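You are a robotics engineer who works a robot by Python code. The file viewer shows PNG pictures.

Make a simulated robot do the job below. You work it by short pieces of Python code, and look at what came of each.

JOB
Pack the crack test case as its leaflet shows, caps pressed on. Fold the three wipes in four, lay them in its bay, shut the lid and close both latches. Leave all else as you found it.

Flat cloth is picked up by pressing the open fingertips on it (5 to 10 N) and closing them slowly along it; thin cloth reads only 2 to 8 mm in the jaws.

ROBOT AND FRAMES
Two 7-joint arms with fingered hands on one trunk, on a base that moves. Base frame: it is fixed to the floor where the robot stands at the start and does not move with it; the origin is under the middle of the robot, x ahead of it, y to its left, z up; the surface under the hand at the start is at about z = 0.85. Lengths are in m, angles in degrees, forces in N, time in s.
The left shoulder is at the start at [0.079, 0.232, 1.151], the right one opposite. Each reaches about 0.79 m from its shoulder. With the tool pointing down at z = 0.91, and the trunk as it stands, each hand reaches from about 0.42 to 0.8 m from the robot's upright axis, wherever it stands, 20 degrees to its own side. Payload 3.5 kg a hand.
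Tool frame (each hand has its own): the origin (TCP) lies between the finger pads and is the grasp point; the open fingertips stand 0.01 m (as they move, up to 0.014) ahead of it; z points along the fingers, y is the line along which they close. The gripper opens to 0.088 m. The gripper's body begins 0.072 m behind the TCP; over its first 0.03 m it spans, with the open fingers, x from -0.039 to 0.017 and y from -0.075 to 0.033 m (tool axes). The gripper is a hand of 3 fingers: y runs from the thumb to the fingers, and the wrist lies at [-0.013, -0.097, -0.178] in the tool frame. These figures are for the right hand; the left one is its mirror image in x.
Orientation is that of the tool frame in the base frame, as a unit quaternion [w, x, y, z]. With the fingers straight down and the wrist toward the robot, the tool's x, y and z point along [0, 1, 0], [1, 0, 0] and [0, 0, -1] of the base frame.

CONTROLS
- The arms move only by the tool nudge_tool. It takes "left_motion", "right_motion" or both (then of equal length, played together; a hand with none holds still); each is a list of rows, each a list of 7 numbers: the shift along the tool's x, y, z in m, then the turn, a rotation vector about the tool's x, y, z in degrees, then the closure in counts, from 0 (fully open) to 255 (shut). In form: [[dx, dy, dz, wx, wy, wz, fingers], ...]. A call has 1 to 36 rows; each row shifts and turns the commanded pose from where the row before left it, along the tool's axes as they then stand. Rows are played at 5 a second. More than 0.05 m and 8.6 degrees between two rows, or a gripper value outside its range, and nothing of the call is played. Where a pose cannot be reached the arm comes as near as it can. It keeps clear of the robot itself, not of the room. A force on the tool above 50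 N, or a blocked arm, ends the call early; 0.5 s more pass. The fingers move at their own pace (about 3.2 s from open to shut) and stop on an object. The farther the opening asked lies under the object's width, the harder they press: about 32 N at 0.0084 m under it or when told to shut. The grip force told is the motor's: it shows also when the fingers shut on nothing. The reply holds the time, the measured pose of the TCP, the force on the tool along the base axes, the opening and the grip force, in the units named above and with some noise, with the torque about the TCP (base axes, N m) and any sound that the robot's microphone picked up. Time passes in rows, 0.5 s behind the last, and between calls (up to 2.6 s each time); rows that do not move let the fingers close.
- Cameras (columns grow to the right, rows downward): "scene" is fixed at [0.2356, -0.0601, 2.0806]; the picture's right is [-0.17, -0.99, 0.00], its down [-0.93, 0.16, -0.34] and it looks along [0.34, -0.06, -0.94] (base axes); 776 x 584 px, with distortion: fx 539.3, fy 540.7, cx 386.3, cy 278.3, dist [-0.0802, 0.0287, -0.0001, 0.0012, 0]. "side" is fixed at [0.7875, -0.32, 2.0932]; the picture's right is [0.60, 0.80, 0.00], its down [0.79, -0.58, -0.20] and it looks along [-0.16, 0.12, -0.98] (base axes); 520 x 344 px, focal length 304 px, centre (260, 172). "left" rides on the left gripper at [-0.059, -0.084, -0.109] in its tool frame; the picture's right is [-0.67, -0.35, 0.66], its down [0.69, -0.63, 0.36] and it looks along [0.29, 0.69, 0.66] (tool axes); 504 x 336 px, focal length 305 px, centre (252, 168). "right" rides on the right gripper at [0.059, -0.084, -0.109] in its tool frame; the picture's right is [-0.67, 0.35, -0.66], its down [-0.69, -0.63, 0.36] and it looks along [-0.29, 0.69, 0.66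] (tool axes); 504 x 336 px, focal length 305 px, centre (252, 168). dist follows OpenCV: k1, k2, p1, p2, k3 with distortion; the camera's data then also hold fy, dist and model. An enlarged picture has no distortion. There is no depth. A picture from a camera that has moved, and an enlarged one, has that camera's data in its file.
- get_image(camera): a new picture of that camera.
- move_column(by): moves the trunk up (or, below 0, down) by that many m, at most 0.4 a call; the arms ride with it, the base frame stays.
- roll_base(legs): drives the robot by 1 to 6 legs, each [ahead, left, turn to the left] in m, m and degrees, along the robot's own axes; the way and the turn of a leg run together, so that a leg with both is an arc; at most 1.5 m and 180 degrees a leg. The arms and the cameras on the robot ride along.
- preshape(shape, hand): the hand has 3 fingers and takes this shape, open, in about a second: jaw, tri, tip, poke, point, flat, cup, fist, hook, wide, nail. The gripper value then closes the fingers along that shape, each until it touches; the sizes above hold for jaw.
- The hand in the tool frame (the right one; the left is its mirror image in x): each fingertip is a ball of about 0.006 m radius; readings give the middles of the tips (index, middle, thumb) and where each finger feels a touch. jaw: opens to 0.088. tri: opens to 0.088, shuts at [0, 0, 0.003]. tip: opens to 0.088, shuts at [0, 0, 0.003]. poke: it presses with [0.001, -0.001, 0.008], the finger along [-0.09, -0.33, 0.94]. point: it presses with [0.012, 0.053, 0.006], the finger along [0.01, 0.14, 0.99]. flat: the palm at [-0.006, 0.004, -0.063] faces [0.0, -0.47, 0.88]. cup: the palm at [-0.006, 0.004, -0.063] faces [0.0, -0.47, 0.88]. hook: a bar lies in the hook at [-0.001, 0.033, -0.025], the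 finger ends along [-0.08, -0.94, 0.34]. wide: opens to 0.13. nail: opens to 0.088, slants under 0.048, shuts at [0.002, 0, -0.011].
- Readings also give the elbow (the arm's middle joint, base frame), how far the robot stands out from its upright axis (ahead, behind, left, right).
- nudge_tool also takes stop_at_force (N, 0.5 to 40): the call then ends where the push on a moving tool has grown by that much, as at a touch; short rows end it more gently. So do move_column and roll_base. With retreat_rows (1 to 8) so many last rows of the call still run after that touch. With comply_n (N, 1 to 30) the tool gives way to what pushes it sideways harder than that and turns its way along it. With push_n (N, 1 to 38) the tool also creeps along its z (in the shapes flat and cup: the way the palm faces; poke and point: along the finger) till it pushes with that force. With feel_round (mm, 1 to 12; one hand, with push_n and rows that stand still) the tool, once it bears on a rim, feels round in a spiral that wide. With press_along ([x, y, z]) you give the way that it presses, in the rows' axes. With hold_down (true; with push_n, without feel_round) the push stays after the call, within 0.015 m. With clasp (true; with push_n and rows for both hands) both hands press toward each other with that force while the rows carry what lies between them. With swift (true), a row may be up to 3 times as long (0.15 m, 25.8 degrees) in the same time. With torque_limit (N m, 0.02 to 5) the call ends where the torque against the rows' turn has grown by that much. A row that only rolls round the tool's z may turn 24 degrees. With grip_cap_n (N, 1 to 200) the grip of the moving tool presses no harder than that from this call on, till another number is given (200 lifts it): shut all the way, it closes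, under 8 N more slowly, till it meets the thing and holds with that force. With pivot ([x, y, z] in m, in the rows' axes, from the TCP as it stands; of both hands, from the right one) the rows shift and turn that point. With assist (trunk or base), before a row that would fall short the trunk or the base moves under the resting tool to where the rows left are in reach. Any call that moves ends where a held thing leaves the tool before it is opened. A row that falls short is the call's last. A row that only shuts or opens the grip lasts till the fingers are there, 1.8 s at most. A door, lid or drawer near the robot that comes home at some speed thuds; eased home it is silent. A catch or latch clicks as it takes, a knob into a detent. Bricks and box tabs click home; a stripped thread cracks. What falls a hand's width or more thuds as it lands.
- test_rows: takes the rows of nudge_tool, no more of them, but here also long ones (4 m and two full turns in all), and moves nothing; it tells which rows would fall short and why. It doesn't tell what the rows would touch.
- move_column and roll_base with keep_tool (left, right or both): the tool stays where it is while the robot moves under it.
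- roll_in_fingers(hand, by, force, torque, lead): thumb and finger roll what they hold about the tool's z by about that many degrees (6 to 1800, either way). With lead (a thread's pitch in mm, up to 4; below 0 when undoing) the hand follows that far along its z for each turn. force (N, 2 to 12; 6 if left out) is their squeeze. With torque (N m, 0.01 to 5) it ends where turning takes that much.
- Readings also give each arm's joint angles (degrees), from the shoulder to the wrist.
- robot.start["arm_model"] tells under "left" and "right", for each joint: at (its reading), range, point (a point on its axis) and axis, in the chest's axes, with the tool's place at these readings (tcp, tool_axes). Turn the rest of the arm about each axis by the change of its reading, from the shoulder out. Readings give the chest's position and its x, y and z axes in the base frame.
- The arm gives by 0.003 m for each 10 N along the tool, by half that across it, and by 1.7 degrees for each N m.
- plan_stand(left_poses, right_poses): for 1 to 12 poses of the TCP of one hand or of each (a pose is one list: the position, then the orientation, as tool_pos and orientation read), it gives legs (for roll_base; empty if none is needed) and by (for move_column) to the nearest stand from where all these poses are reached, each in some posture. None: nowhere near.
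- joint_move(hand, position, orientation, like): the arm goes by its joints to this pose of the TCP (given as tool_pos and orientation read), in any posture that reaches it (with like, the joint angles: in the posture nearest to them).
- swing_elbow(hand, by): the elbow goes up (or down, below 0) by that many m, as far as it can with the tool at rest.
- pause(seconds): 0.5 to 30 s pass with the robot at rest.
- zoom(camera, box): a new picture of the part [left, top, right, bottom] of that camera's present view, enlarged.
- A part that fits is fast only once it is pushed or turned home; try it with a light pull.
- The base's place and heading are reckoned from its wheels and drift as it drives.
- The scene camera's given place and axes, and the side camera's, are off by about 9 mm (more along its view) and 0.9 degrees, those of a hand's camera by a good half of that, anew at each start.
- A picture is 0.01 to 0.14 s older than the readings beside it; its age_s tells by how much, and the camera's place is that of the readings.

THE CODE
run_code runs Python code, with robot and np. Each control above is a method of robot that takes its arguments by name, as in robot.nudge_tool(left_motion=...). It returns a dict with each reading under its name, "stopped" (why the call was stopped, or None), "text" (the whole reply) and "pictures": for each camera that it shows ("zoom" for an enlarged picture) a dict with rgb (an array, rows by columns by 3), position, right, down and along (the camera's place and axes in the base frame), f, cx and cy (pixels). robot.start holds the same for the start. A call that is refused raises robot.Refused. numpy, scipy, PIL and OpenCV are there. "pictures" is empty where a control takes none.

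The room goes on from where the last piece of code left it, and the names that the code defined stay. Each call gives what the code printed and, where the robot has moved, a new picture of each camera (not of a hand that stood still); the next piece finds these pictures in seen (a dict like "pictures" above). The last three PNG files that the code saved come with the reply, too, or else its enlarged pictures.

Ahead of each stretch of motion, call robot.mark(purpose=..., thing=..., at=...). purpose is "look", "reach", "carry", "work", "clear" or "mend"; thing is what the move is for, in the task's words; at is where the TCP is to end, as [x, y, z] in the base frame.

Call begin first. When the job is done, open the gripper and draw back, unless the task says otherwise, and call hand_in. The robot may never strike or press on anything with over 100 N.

Request:
begin()

```text
The code runs in /workdir/runs/start0.
time: 0.0
left_tool_pos: [0.4874, 0.0267, 1.1438]
left_orientation: [0.0, 0.707, 0.707, 0.0]
left_ft_force: [0.0, 0.0, 0.0]
left_moment: [0.0, 0.0, 0.0]
left_opening: 0.0876
left_grip_force: 0.0
left_shape: jaw
left_fingertips: [[-0.0053, 0.049, 0.0013], [0.0085, 0.0498, 0.003], [0.0, -0.0498, 0.0014]]
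left_joint angles: [112.6, 46.8, -63.5, 105.5, 117.2, -119.7, 122.3]
left_elbow: [0.348, 0.318, 1.259]
right_tool_pos: [0.417, -0.3752, 1.0981]
right_orientation: [0.0, 0.706, 0.708, 0.001]
right_ft_force: [0.0, 0.0, 0.0]
right_moment: [0.0, 0.0, 0.0]
right_opening: 0.0876
right_grip_force: 0.0
right_shape: jaw
right_fingertips: [[0.005, 0.0477, 0.0022], [-0.0095, 0.0504, 0.0032], [-0.0003, -0.0506, 0.0006]]
right_joint angles: [2.8, 97.5, 33.5, 122.6, 116.9, -94.2, 66.2]
right_elbow: [0.092, -0.537, 1.179]
trunk travel left (down, up): [-0.211, 0.244]
robot x, y, heading: [0.0041, -0.0006, -0.1]
stands out: [0.55, 0.23, 0.38, 0.61]
chest position: [0.0207, -0.0015, 1.1329]
chest axes: [[0.9871, 0.0002, -0.1601], [0.0, 1.0, 0.0013], [0.1601, -0.0013, 0.9871]]
at 0 s; pictures: scene, right, left, side
```

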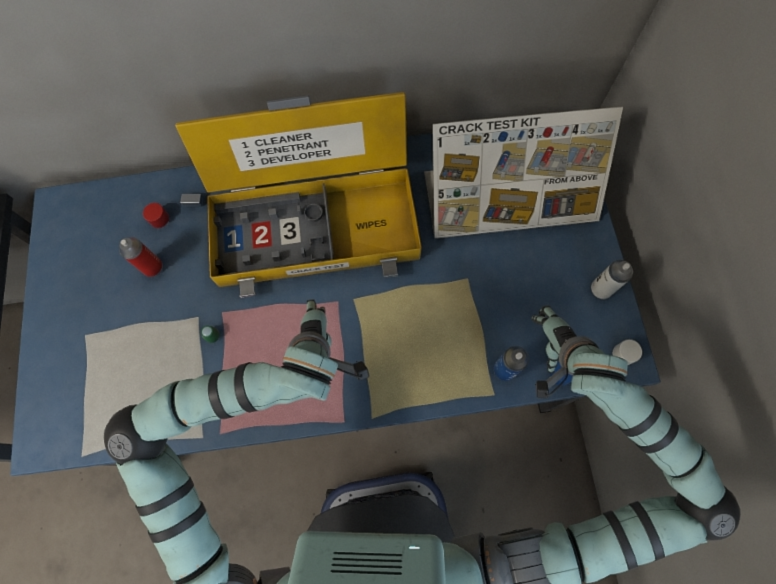

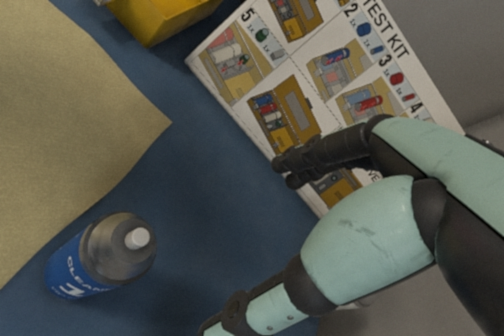

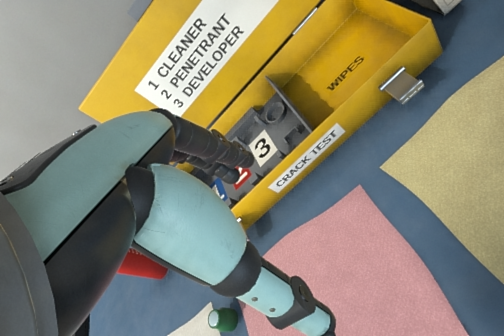

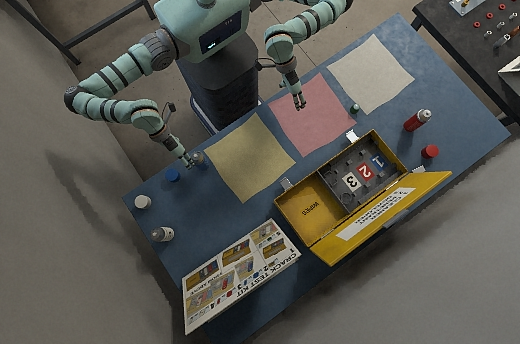

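```python
import os
from PIL import Image
print(robot.start.keys())
def zsave(cam, box, name):
    r = robot.zoom(camera=cam, box=box)
    p = r['pictures']['zoom']
    Image.fromarray(p['rgb']).save(name)
    return p
z1=zsave('scene',[425,100,630,245],'leaflet.png')
print({k:v for k,v in z1.items() if k!='rgb'}, z1['rgb'].shape)
z2=zsave('scene',[170,160,430,310],'case.png')
z3=zsave('side',[175,210,310,340],'leafside.png')
print(robot.start['arm_model'])
```

```text
dict_keys(['stopped', 'text', 'time', 'left_tool_pos', 'left_orientation', 'left_ft_force', 'left_moment', 'left_opening', 'left_grip_force', 'left_shape', 'left_fingertips', 'left_joint angles', 'left_elbow', 'right_tool_pos', 'right_orientation', 'right_ft_force', 'right_moment', 'right_opening', 'right_grip_force', 'right_shape', 'right_fingertips', 'right_joint angles', 'right_elbow', 'trunk travel left (down, up)', 'robot x, y, heading', 'stands out', 'chest position', 'chest axes', 'pictures', 'arm_model'])
{'position': array([ 0.2356, -0.0601,  2.0806]), 'right': array([-0.1668, -0.986 ,  0.    ]), 'down': array([-0.9262,  0.1567, -0.343 ]), 'along': array([ 0.3382, -0.0572, -0.9393]), 'f': 1991.1, 'cx': -143.2, 'cy': 688.7, 'age_s': 0.085} (584, 776, 3)
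{'left': {'at': [112.59, 46.8, -63.48, 105.52, 117.16, -119.71, 122.29], 'range': [[-66.0, 170.0], [-23.0, 147.0], [-147.0, 147.0], [2.0, 144.0], [-164.0, 164.0], [-164.0, 164.0], [-172.0, 172.0]], 'point': [[0.0367, 0.1745, 0.0006], [0.055, 0.2337, 0.0269], [0.1274, 0.2675, 0.0691], [0.3032, 0.3199, 0.177], [0.3284, 0.2334, 0.21], [0.3309, 0.0426, 0.2471], [0.3707, 0.0426, 0.2092]], 'axis': [[0.0006, -0.9557, -0.2943], [-0.3866, -0.2717, 0.8813], [-0.8015, -0.3738, -0.4668], [0.5497, -0.1529, -0.8213], [-0.0126, 0.9815, -0.1912], [-0.8671, 0.4624, -0.1852], [-0.7235, 0.0014, 0.6903]], 'slides': [False, False, False, False, False, False, False], 'tcp': [0.4554, 0.0296, 0.0874], 'tool_axes': [[0.0002, 1.0, -0.0019], [0.9867, 0.0001, 0.1624], [0.1624, -0.0019, -0.9867]]}, 'right': {'at': [2.8, 97.45, 33.52, 122.59, 116.86, -94.2, 66.23], 'range': [[-66.0, 170.0], [-23.0, 147.0], [-147.0, 147.0], [2.0, 144.0], [-164.0, 164.0], [-164.0, 164.0], [-172.0, 172.0]], 'point': [[0.0366, -0.1716, 0.001], [0.0376, -0.2389, 0.0011], [0.0383, -0.3285, 0.013], [0.0631, -0.535, 0.0576], [0.1374, -0.5025, 0.1088], [0.2684, -0.385, 0.1914], [0.3082, -0.385, 0.1535]], 'axis': [[-0.001, -0.955, 0.2967], [-0.9987, -0.0143, -0.0495], [0.0077, -0.9913, 0.1312], [-0.594, 0.101, 0.7981], [0.6736, 0.6048, 0.4248], [0.9091, -0.3473, 0.2303], [0.7247, -0.0003, -0.6891]], 'slides': [False, False, False, False, False, False, False], 'tcp': [0.3931, -0.3724, 0.0319], 'tool_axes': [[-0.0014, 1.0, -0.0019], [0.9865, 0.0017, 0.164], [0.164, -0.0016, -0.9865]]}}
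at 0 s; pictures: leaflet.png, case.png, leafside.png
```

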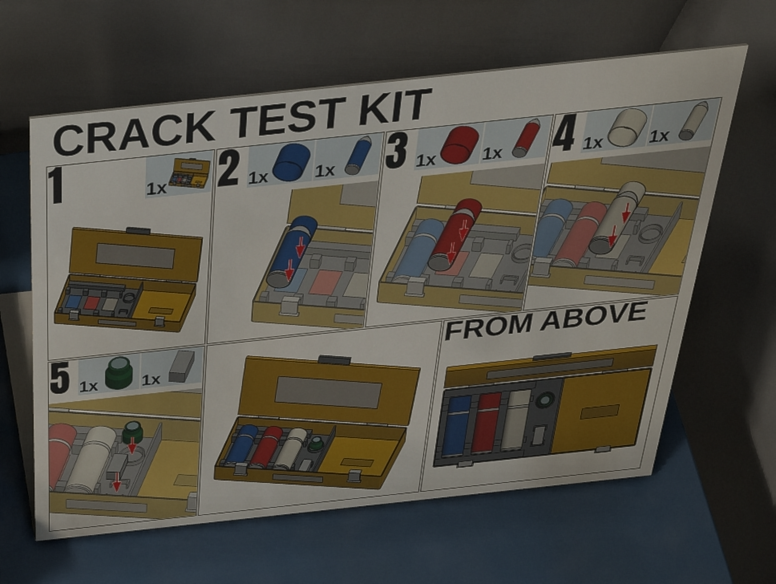

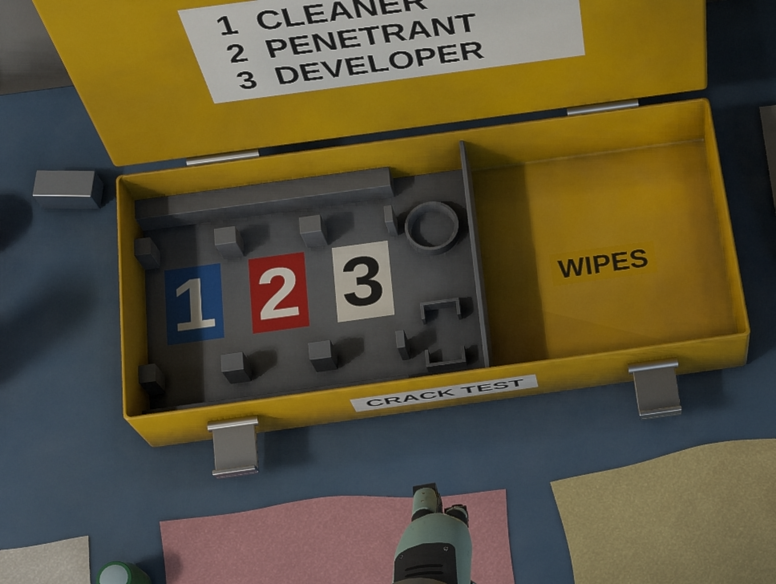

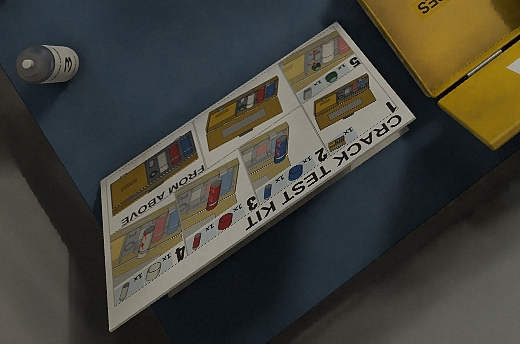

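```python
z1=zsave('scene',[432,120,562,217],'l1.png')
z2=zsave('scene',[500,115,630,212],'l2.png')
z3=zsave('scene',[432,160,612,245],'l3.png')
```

```text
at 0 s; pictures: l1.png, l2.png, l3.png
```

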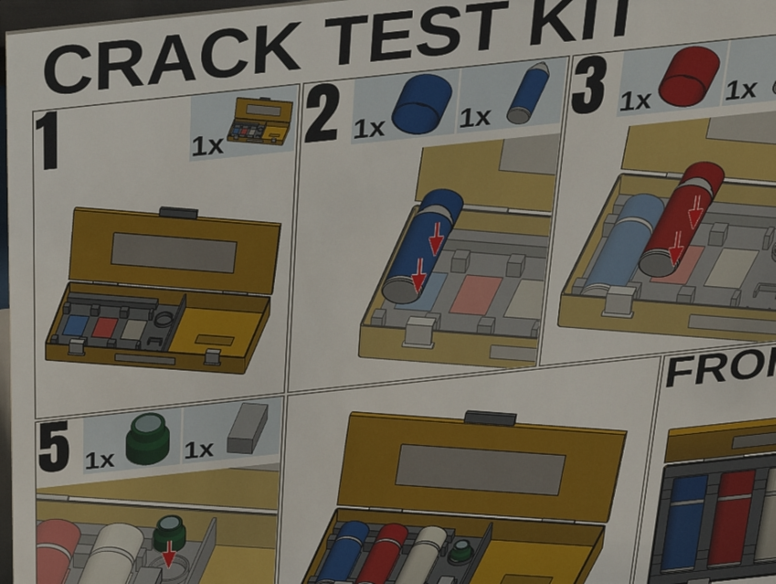

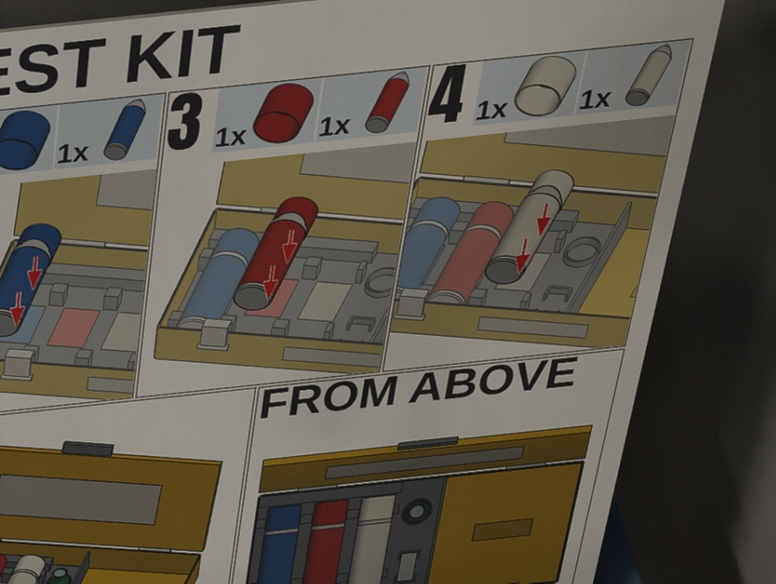

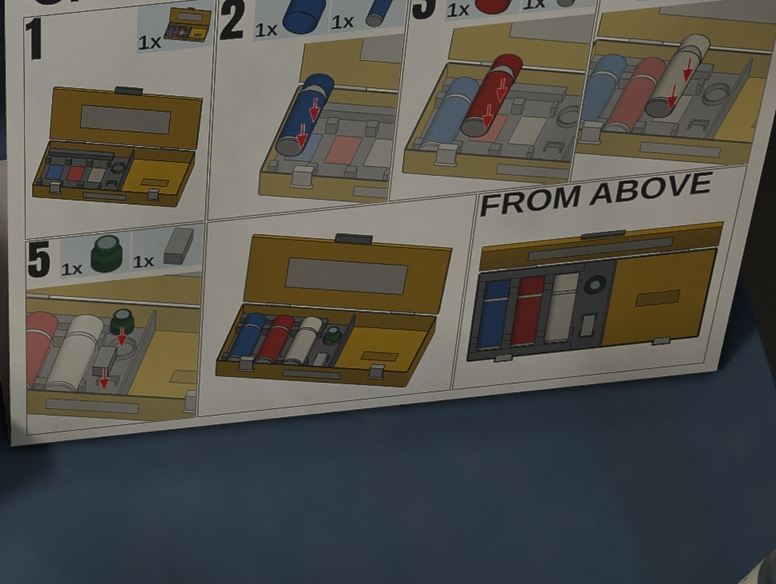

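```python
z1=zsave('scene',[105,180,235,290],'a1.png')
z2=zsave('scene',[485,250,665,400],'a2.png')
z3=zsave('side',[115,135,245,250],'a3.png')
```

```text
at 0 s; pictures: a1.png, a2.png, a3.png
```

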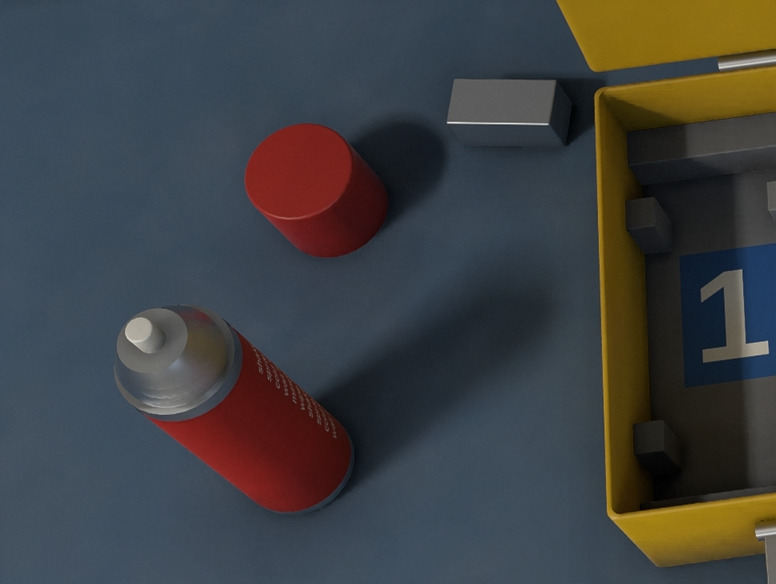

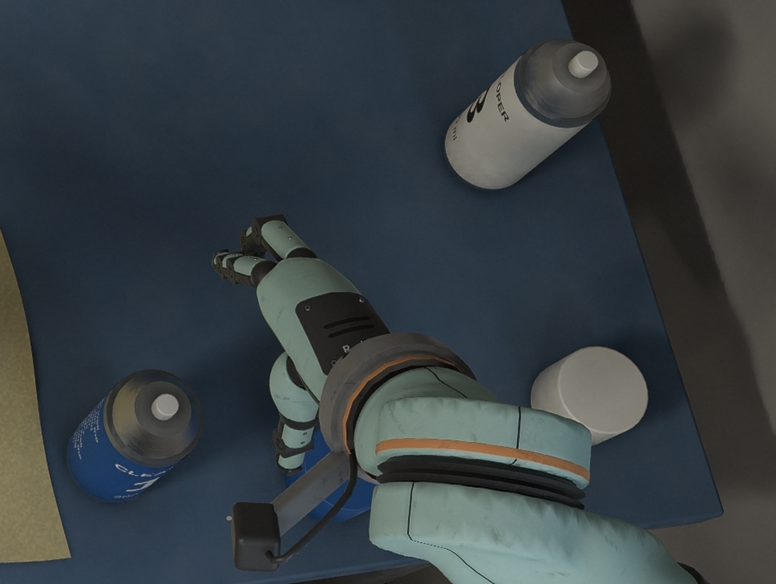

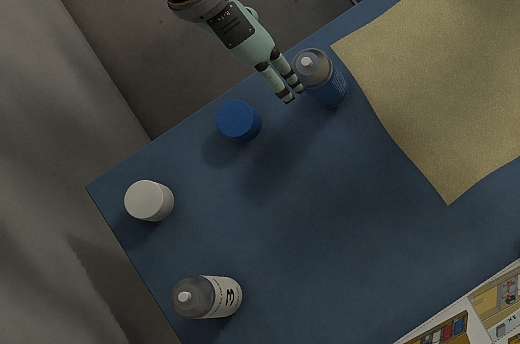

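```python
z1=zsave('side',[330,90,460,180],'a1.png')
z2=zsave('side',[260,120,460,270],'a2.png')
z3=zsave('scene',[150,290,280,388],'a3.png')
```

```text
at 0 s; pictures: a1.png, a2.png, a3.png
```

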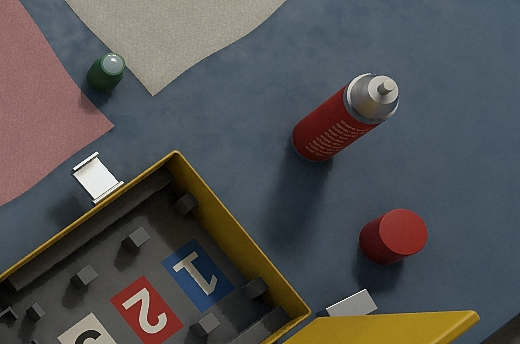

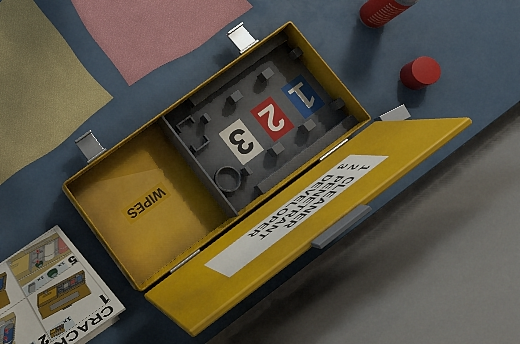

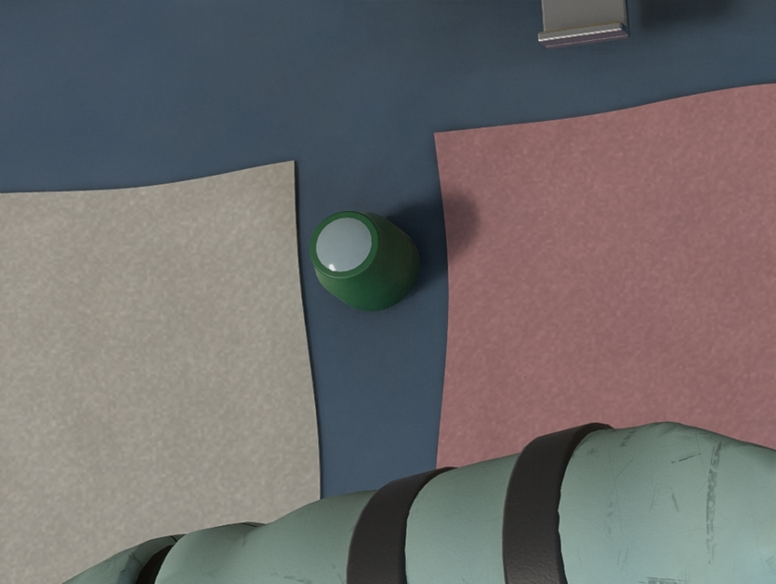

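```python
import cv2
from scipy.spatial.transform import Rotation as Rot
np.set_printoptions(precision=4, suppress=True, linewidth=160)
def ray(p,u,v):
    if 'dist' in p and p['dist'] is not None:
        K=np.array([[p['f'],0,p['cx']],[0,p.get('fy',p['f']),p['cy']],[0,0,1]])
        x,y=cv2.undistortPoints(np.array([[[u,v]]],float),K,np.array(p['dist'],float))[0,0]
    else:
        x,y=(u-p['cx'])/p['f'],(v-p['cy'])/p['f']
    d=x*np.array(p['right'])+y*np.array(p['down'])+np.array(p['along'])
    return np.array(p['position']),d/np.linalg.norm(d)
def onz(p,u,v,z):
    o,d=ray(p,u,v); return o+d*(z-o[2])/d[2]
def tri(*obs):
    A=np.zeros((3,3));b=np.zeros(3)
    for p,u,v in obs:
        o,d=ray(p,u,v);M=np.eye(3)-np.outer(d,d);A+=M;b+=M@o
    X=np.linalg.solve(A,b)
    return X,[float(np.linalg.norm(np.cross(X-ray(p,u,v)[0],ray(p,u,v)[1]))) for p,u,v in obs]
S=robot.start['pictures']
for k in S: print(k,{a:b for a,b in S[k].items() if a!='rgb'})
sc=S['scene'];sd=S['side']
for n,a,b in [('yel FL',(353,298),(295,163)),('yel FR',(468,279),(247,202)),('yel NR',(495,394),(202,148)),('yel NL',(372,418),(254,112)),('pink FR',(339,302),(308,156)),('pink FL',(223,312),(360,124)),('white FR',(198,317),(371,117)),('white FL',(86,334),(415,81)),('table NR',(660,381),(122,197)),('table NL',(12,473),(399,13))]:
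    print(n,tri((sc,*a),(sd,*b)),onz(sc,*a,.85),onz(sd,*b,.85))
```

```text
scene {'position': array([ 0.2356, -0.0601,  2.0806]), 'right': array([-0.1668, -0.986 ,  0.    ]), 'down': array([-0.9262,  0.1567, -0.343 ]), 'along': array([ 0.3382, -0.0572, -0.9393]), 'f': 539.3, 'cx': 386.3, 'cy': 278.3, 'fy': 540.7, 'dist': array([-0.0802,  0.0287, -0.0001,  0.0012,  0.    ]), 'model': 'radial', 'age_s': 0.085}
right {'position': array([ 0.3345, -0.3166,  1.207 ]), 'right': array([ 0.3491, -0.6694,  0.6558]), 'down': array([-0.6284, -0.6864, -0.3661]), 'along': array([ 0.6953, -0.2843, -0.6602]), 'f': 304.8, 'cx': 252.0, 'cy': 168.0, 'age_s': 0.031}
left {'position': array([ 0.403 , -0.0326,  1.2528]), 'right': array([-0.3494, -0.6698, -0.6551]), 'down': array([-0.6296,  0.6857, -0.3653]), 'along': array([ 0.694 ,  0.2848, -0.6613]), 'f': 304.8, 'cx': 252.0, 'cy': 168.0, 'age_s': 0.021}
side {'position': array([ 0.7875, -0.32  ,  2.0932]), 'right': array([0.5969, 0.8023, 0.    ]), 'down': array([ 0.7855, -0.5844, -0.2035]), 'along': array([-0.1633,  0.1215, -0.9791]), 'f': 304.0, 'cx': 260.0, 'cy': 172.0, 'age_s': 0.102}
yel FL (array([ 0.6368, -0.0402,  0.8807]), [0.009013206550284592, 0.009013206550284609]) [ 0.6425 -0.0479  0.85  ] [ 0.637  -0.0247  0.85  ]
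yel FR (array([ 0.6422, -0.3034,  0.8863]), [0.02189564296603984, 0.021895642966039828]) [ 0.6438 -0.3306  0.85  ] [ 0.649  -0.2833  0.85  ]
yel NR (array([ 0.3623, -0.3109,  0.9006]), [0.010221037350146076, 0.010221037350146274]) [ 0.363  -0.3314  0.85  ] [ 0.3496 -0.3012  0.85  ]
yel NL (array([ 0.3581, -0.0417,  0.8812]), [0.007702324890870463, 0.007702324890870489]) [ 0.3577 -0.0483  0.85  ] [ 0.3504 -0.0274  0.85  ]
pink FR (array([0.639 , 0.0057, 0.8872]), [0.023807021146649086, 0.02380702114664903]) [ 0.6382 -0.0134  0.85  ] [0.6458 0.0381 0.85  ]
pink FL (array([0.6624, 0.2764, 0.873 ]), [0.01911696104202186, 0.019116961042022138]) [0.6594 0.265  0.85  ] [0.6681 0.3071 0.85  ]
white FR (array([0.6651, 0.3411, 0.8592]), [0.019605041936278864, 0.019605041936278884]) [0.6569 0.3258 0.85  ] [0.6721 0.3663 0.85  ]
white FL (array([0.6581, 0.6002, 0.8751]), [0.013546369084025464, 0.013546369084025078]) [0.659  0.5996 0.85  ] [0.6601 0.6352 0.85  ]
table NR (array([ 0.3278, -0.6881,  0.8777]), [0.014380423996713914, 0.014380423996714]) [ 0.3239 -0.7176  0.85  ] [ 0.326 -0.683  0.85 ]
table NL (array([0.3668, 0.7608, 0.884 ]), [0.015731750698762637, 0.015731750698762627]) [0.3633 0.7662 0.85  ] [0.3584 0.8111 0.85  ]
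at 0 s; pictures: none, as the robot has not moved
```

```python
import time,pickle
SZ={'scene':(776,584),'side':(520,344),'left':(504,336),'right':(504,336)}
def mosaic(cam,k,region=None):
    W,H=SZ[cam]
    l,t,r,b=region if region else (0,0,W,H)
    w,h=W/k,H/k
    nx=int(np.ceil((r-l-w)/(w*0.85)))+1 if r-l>w else 1
    ny=int(np.ceil((b-t-h)/(h*0.85)))+1 if b-t>h else 1
    tiles=[]
    for x in np.linspace(l,max(l,r-w),nx):
        for y in np.linspace(t,max(t,b-h),ny):
            x=min(x,W-w);y=min(y,H-h)
            tiles.append(robot.zoom(camera=cam,box=[float(x),float(y),float(x+w),float(y+h)])['pictures']['zoom'])
    f=tiles[0]['f']*0+ {'scene':539.3,'side':304.,'left':304.8,'right':304.8}[cam]*k
    xs=[];ys=[]
    for p in tiles:
        hh,ww=p['rgb'].shape[:2]
        xs+= [(0-p['cx'])/p['f']*f,(ww-p['cx'])/p['f']*f]; ys+=[(0-p['cy'])/p['f']*f,(hh-p['cy'])/p['f']*f]
    cx,cy=-np.floor(min(xs)),-np.floor(min(ys))
    Wd,Hd=int(max(xs)+cx),int(max(ys)+cy)
    acc=np.zeros((Hd,Wd,3),np.float32);wt=np.zeros((Hd,Wd),np.float32)
    for p in tiles:
        s=f/p['f'];hh,ww=p['rgb'].shape[:2]
        # continuous coords: pixel centre = index+0.5
        M=np.array([[s,0,cx+s*(0.5-p['cx'])-0.5],[0,s,cy+s*(0.5-p['cy'])-0.5]])
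        wy=np.minimum(np.arange(hh)+1,hh-np.arange(hh))[:,None];wx=np.minimum(np.arange(ww)+1,ww-np.arange(ww))[None]
        w0=(np.minimum(wy,wx)).astype(np.float32)
        im=cv2.warpAffine(p['rgb'].astype(np.float32),M,(Wd,Hd),flags=cv2.INTER_LINEAR,borderMode=cv2.BORDER_REPLICATE)
        w1=cv2.warpAffine(w0,M,(Wd,Hd))
        acc+=im*w1[...,None];wt+=w1
    out={a:tiles[0][a] for a in ('position','right','down','along')}
    out.update(rgb=(acc/np.maximum(wt,1e-6)[...,None]).clip(0,255).astype(np.uint8),f=f,cx=cx,cy=cy,cam=cam)
    return out
t0=time.time()
M0={}
M0['scene']=mosaic('scene',5,(0,80,700,500));print(time.time()-t0)
M0['side']=mosaic('side',6,(100,0,520,344));print(time.time()-t0)
M0['left']=mosaic('left',3);M0['right']=mosaic('right',3);print(time.time()-t0)
for k,m in M0.items():
    print(k,m['rgb'].shape,m['f'],m['cx'],m['cy'])
pickle.dump(M0,open('M0.pkl','wb'))
Image.fromarray(M0['left']['rgb']).save('a1.png');Image.fromarray(M0['right']['rgb']).save('a2.png');Image.fromarray(M0['side']['rgb']).resize((M0['side']['rgb'].shape[1]//2,M0['side']['rgb'].shape[0]//2)).save('a3.png')
```

```text
19.16961097717285
30.81364393234253
37.54678964614868
scene (2209, 3648, 3) 2696.5 2027.0 1043.0
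side (2065, 2521, 3) 1824.0 961.0 1033.0
left (1009, 1512, 3) 914.4000000000001 756.0 505.0
right (1009, 1512, 3) 914.4000000000001 756.0 505.0
at 0 s; pictures: a1.png, a2.png, a3.png
```

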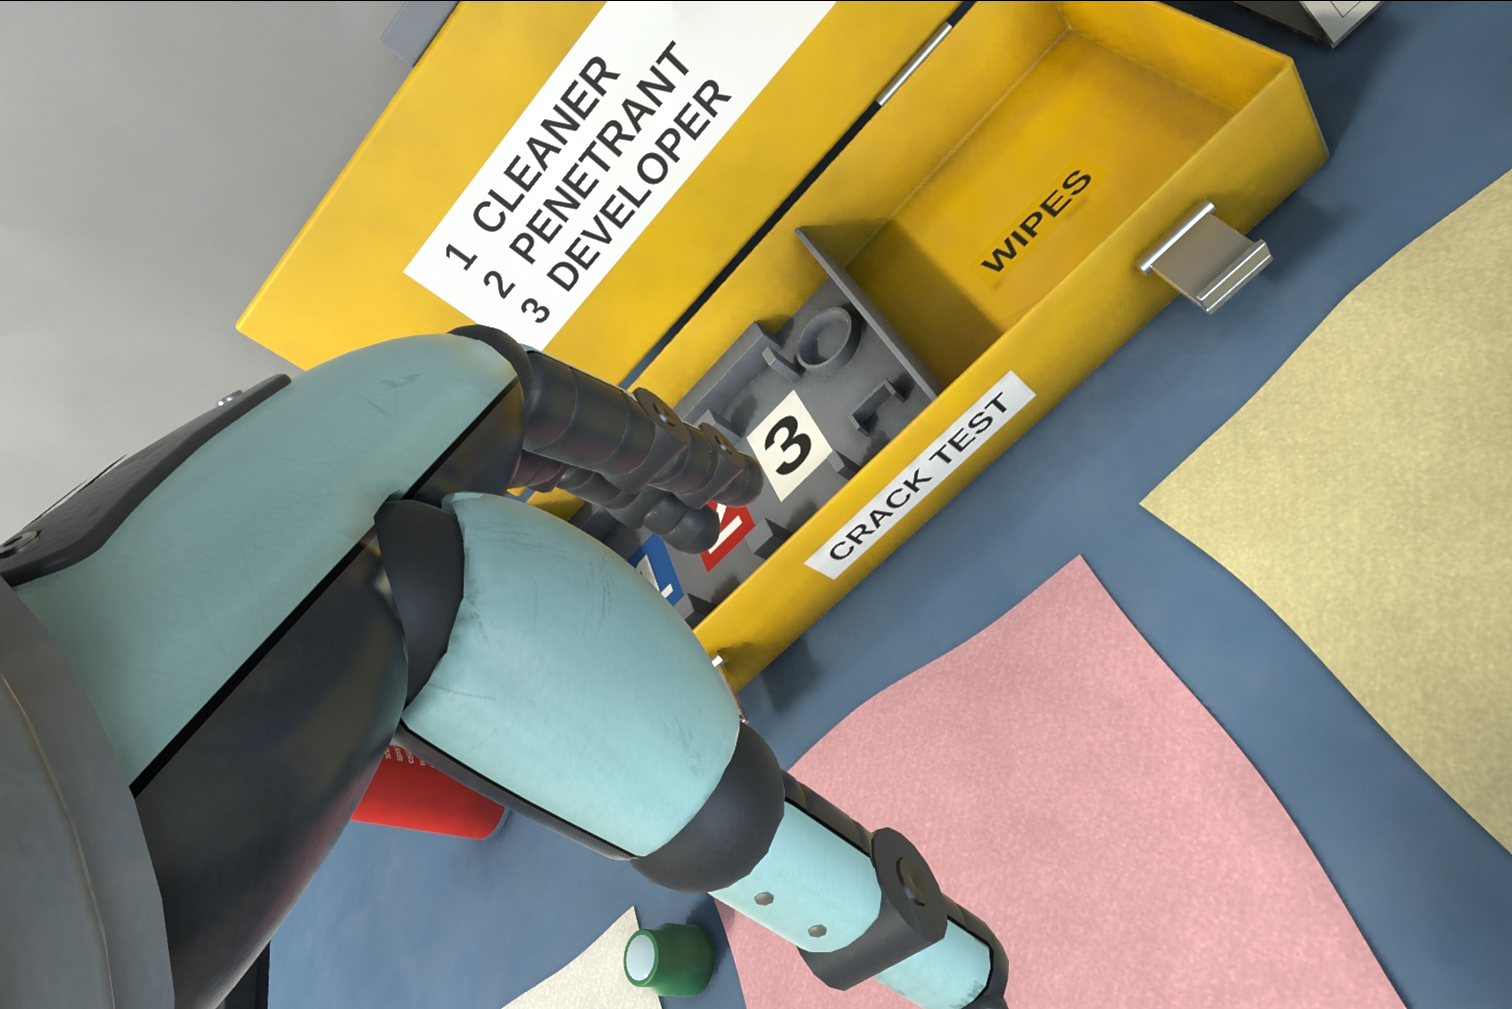

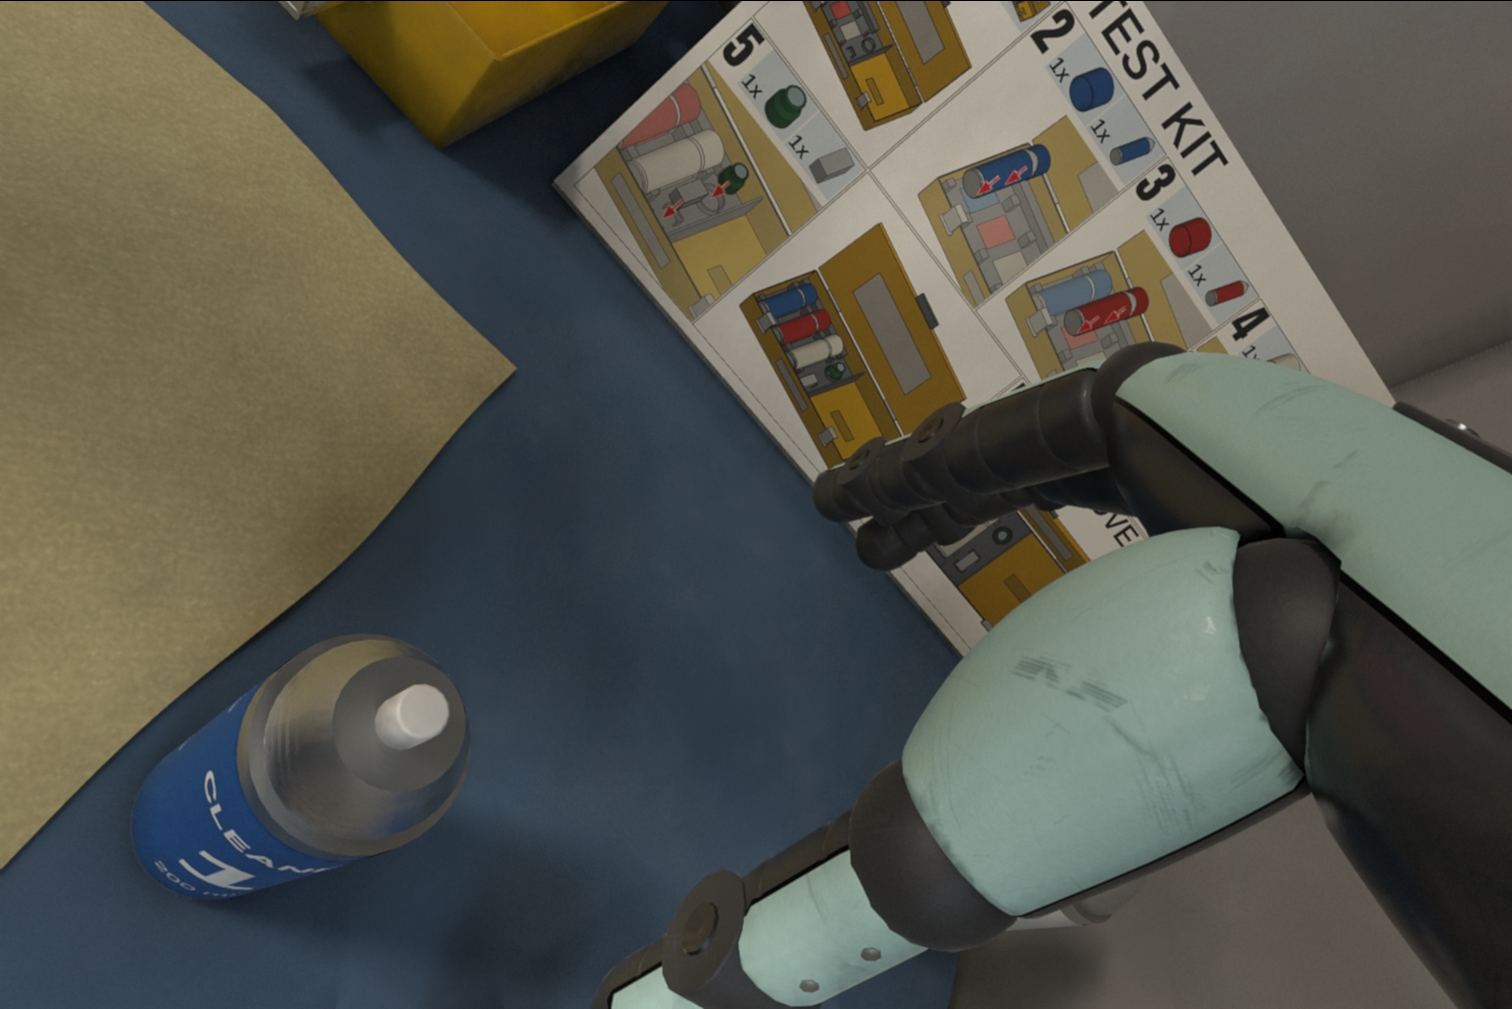

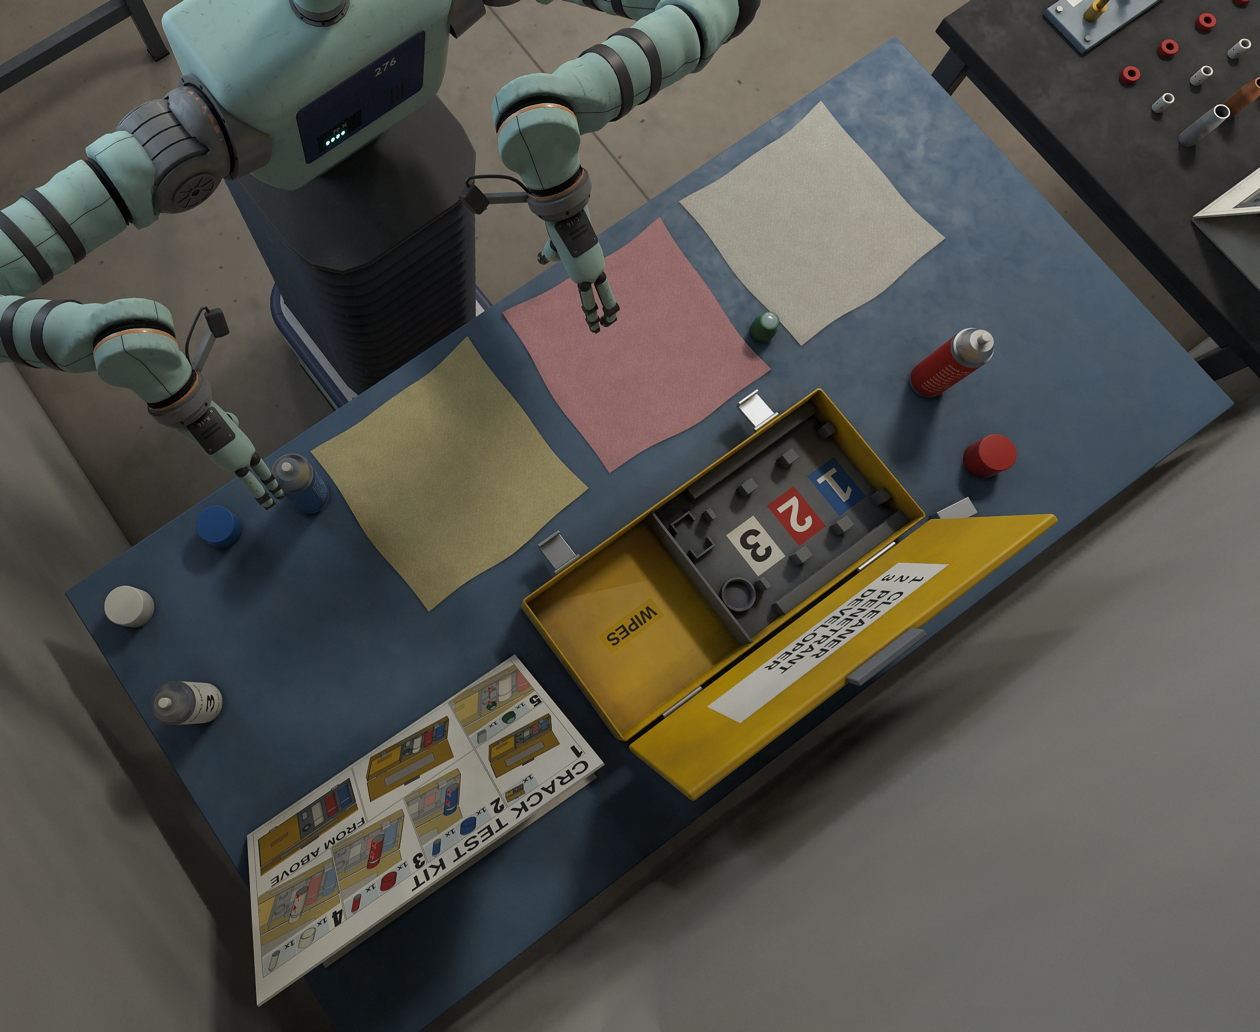

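```python
def crop(m,box,name,s=1.0):
    l,t,r,b=box
    im=Image.fromarray(m['rgb']).crop((l,t,r,b))
    if s!=1: im=im.resize((int((r-l)*s),int((b-t)*s)),Image.LANCZOS)
    im.save(name)
crop(M0['scene'],(900,50,2300,1200),'a1.png')
crop(M0['scene'],(0,500,1400,2100),'a2.png',0.8)
crop(M0['scene'],(1600,100,3500,1850),'a3.png',0.7)
```

```text
at 0 s; pictures: a1.png, a2.png, a3.png
```

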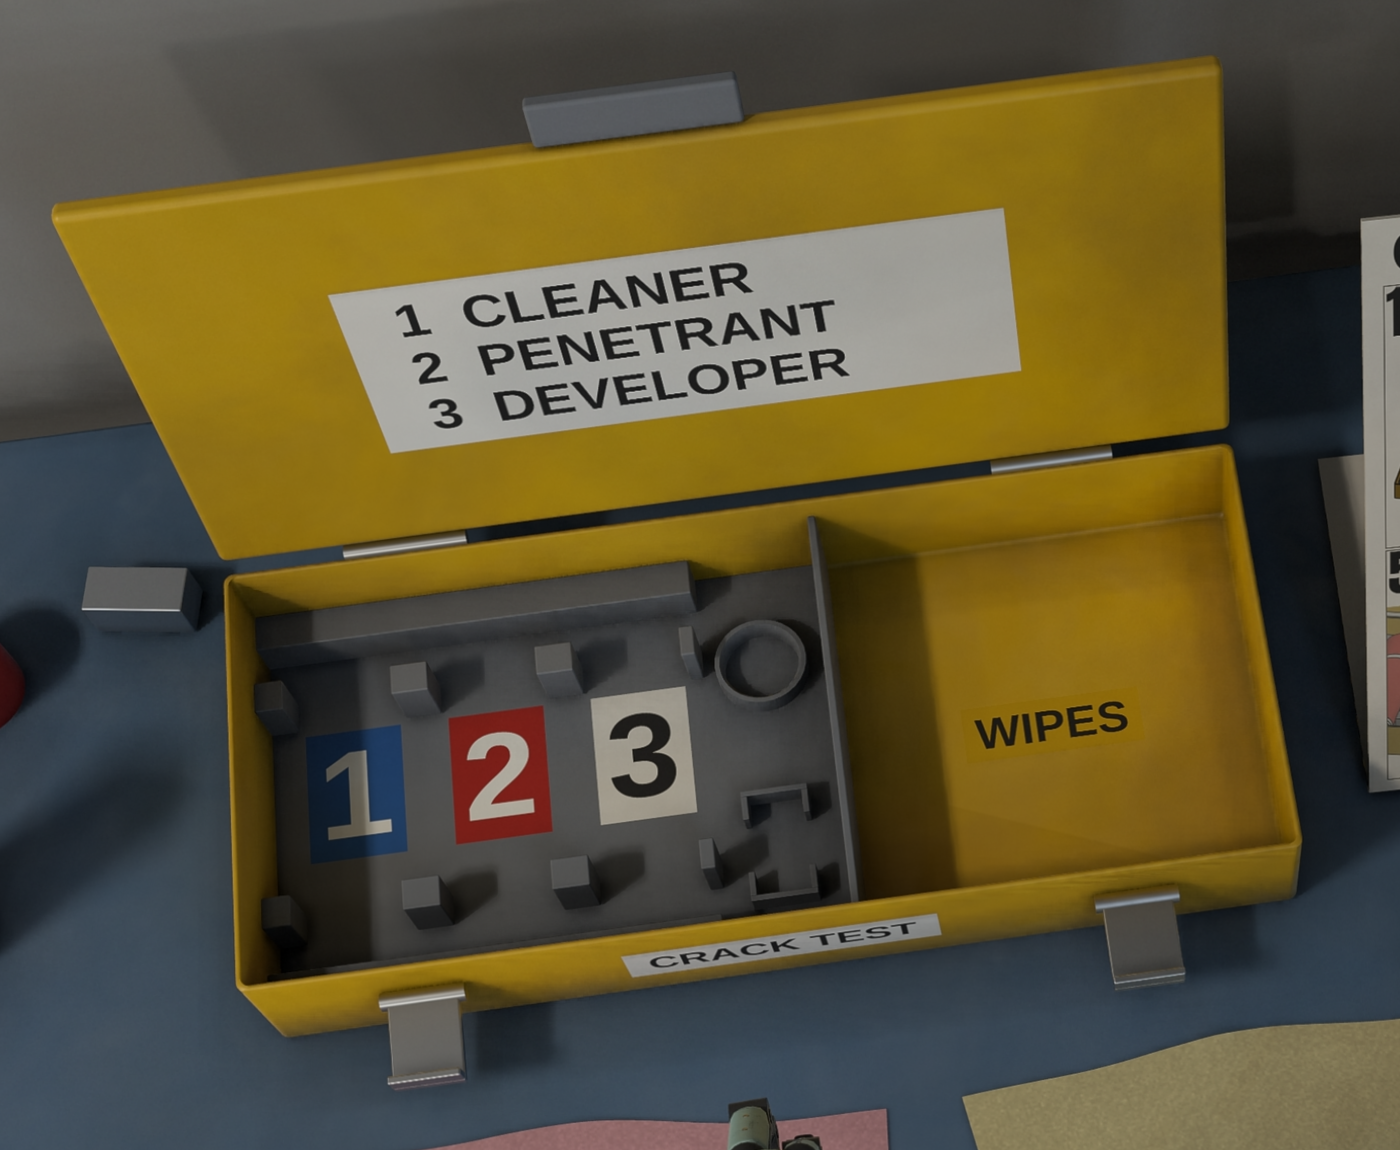

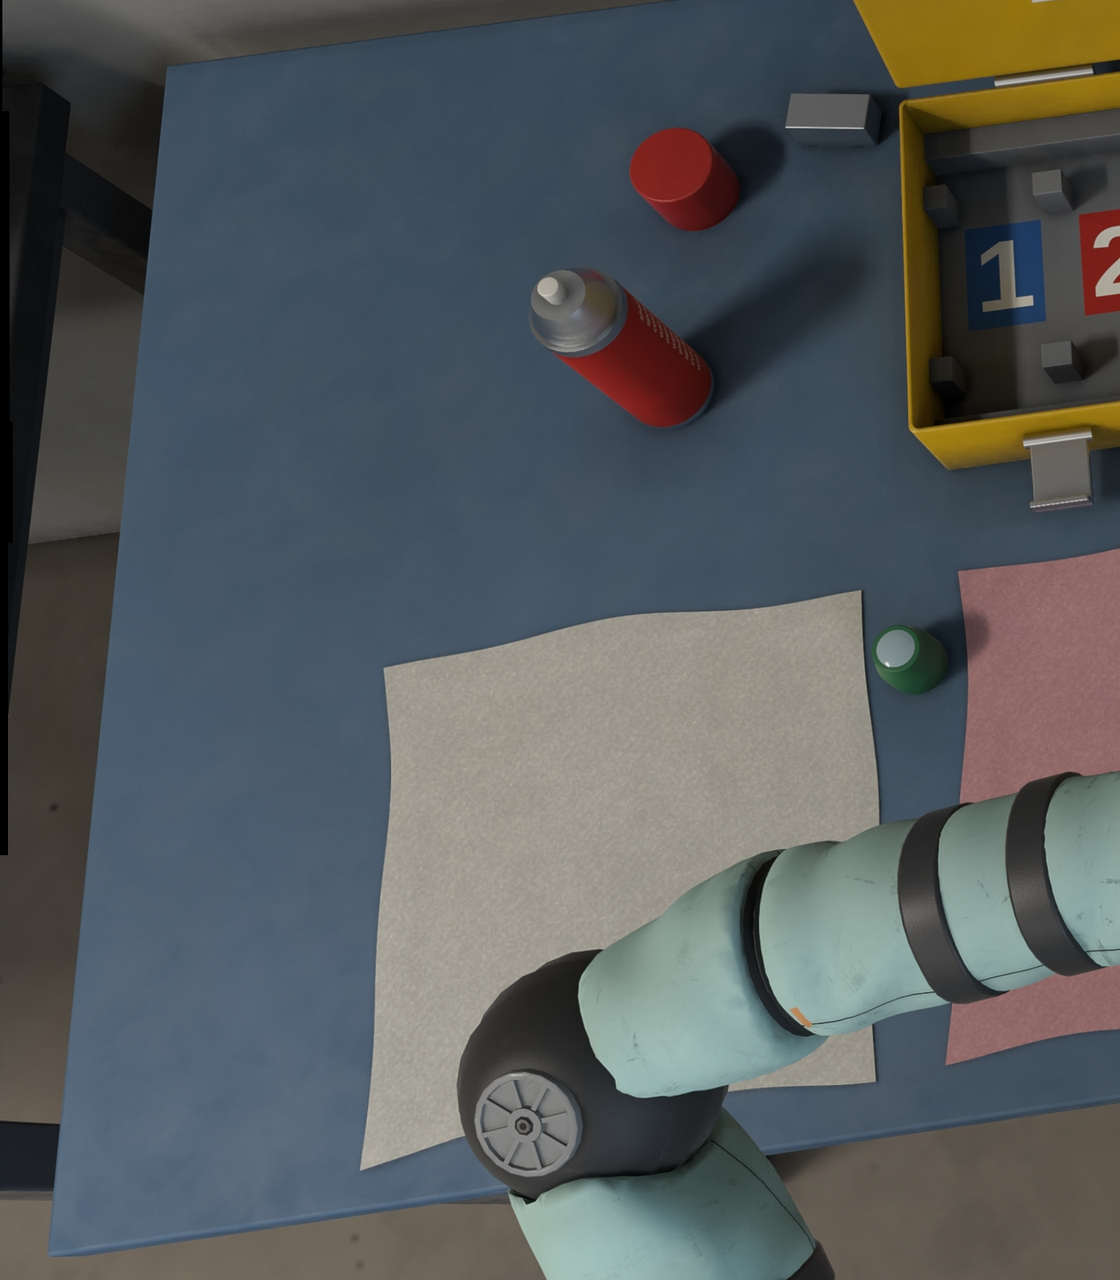

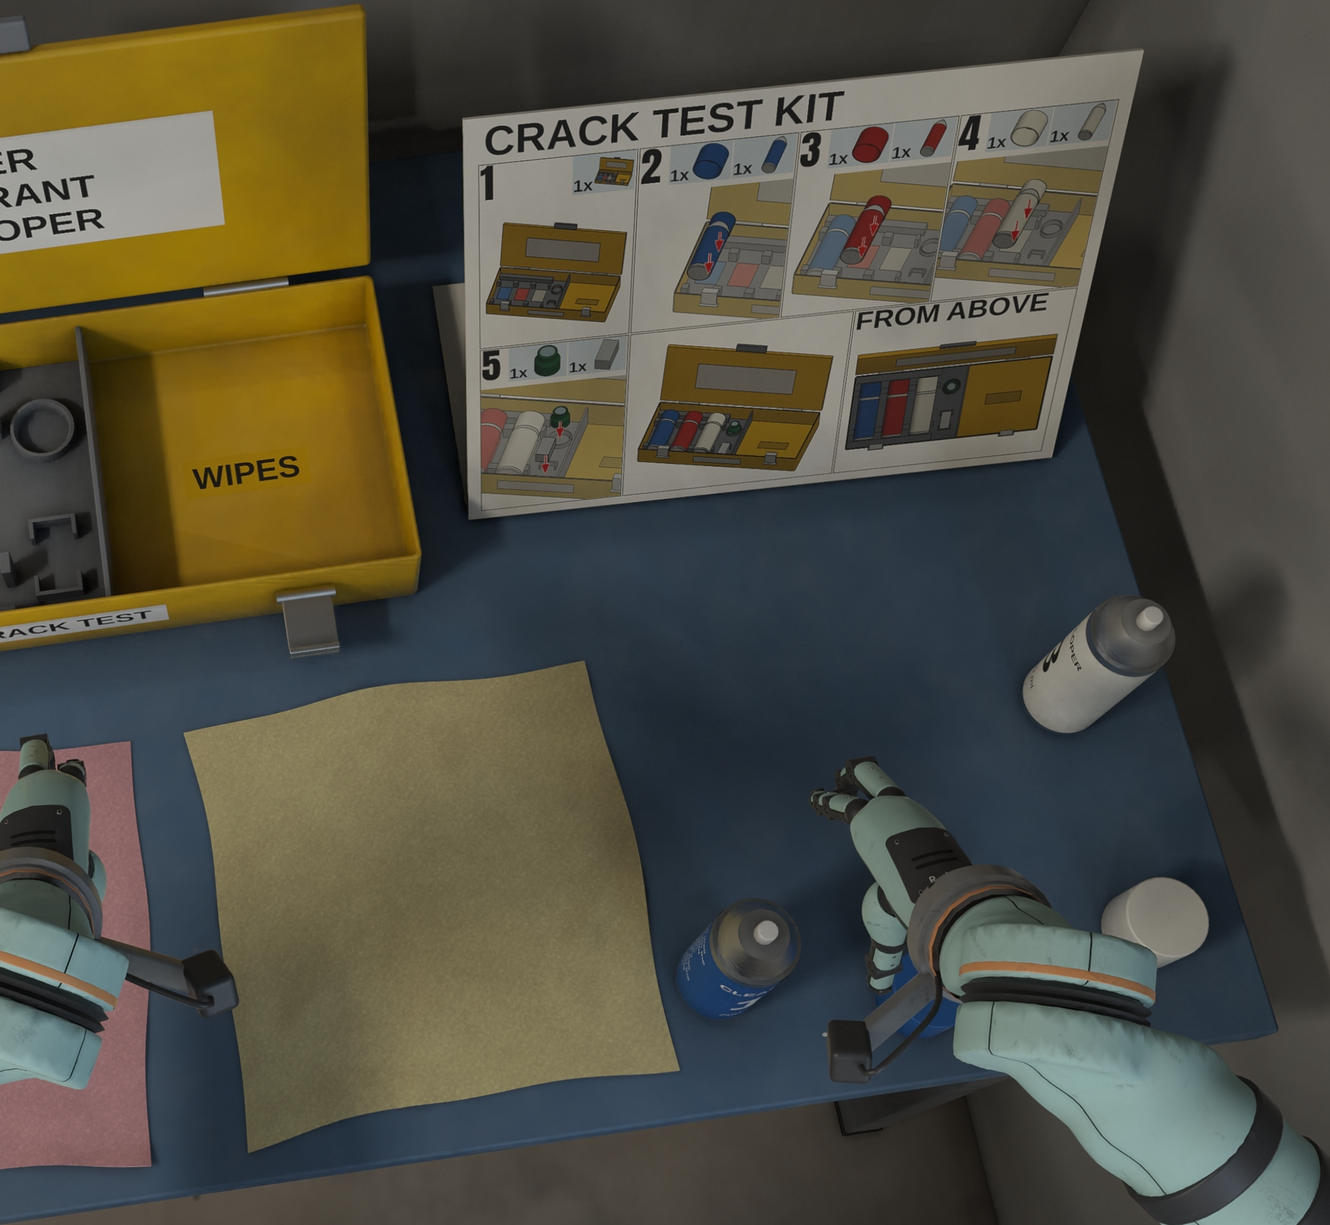

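```python
crop(M0['side'],(950,650,2200,1650),'a1.png',1.2)
crop(M0['side'],(100,600,1300,2050),'a2.png',1.0)
crop(M0['side'],(950,50,2500,1000),'a3.png',1.0)
```

```text
at 0 s; pictures: a1.png, a2.png, a3.png
```

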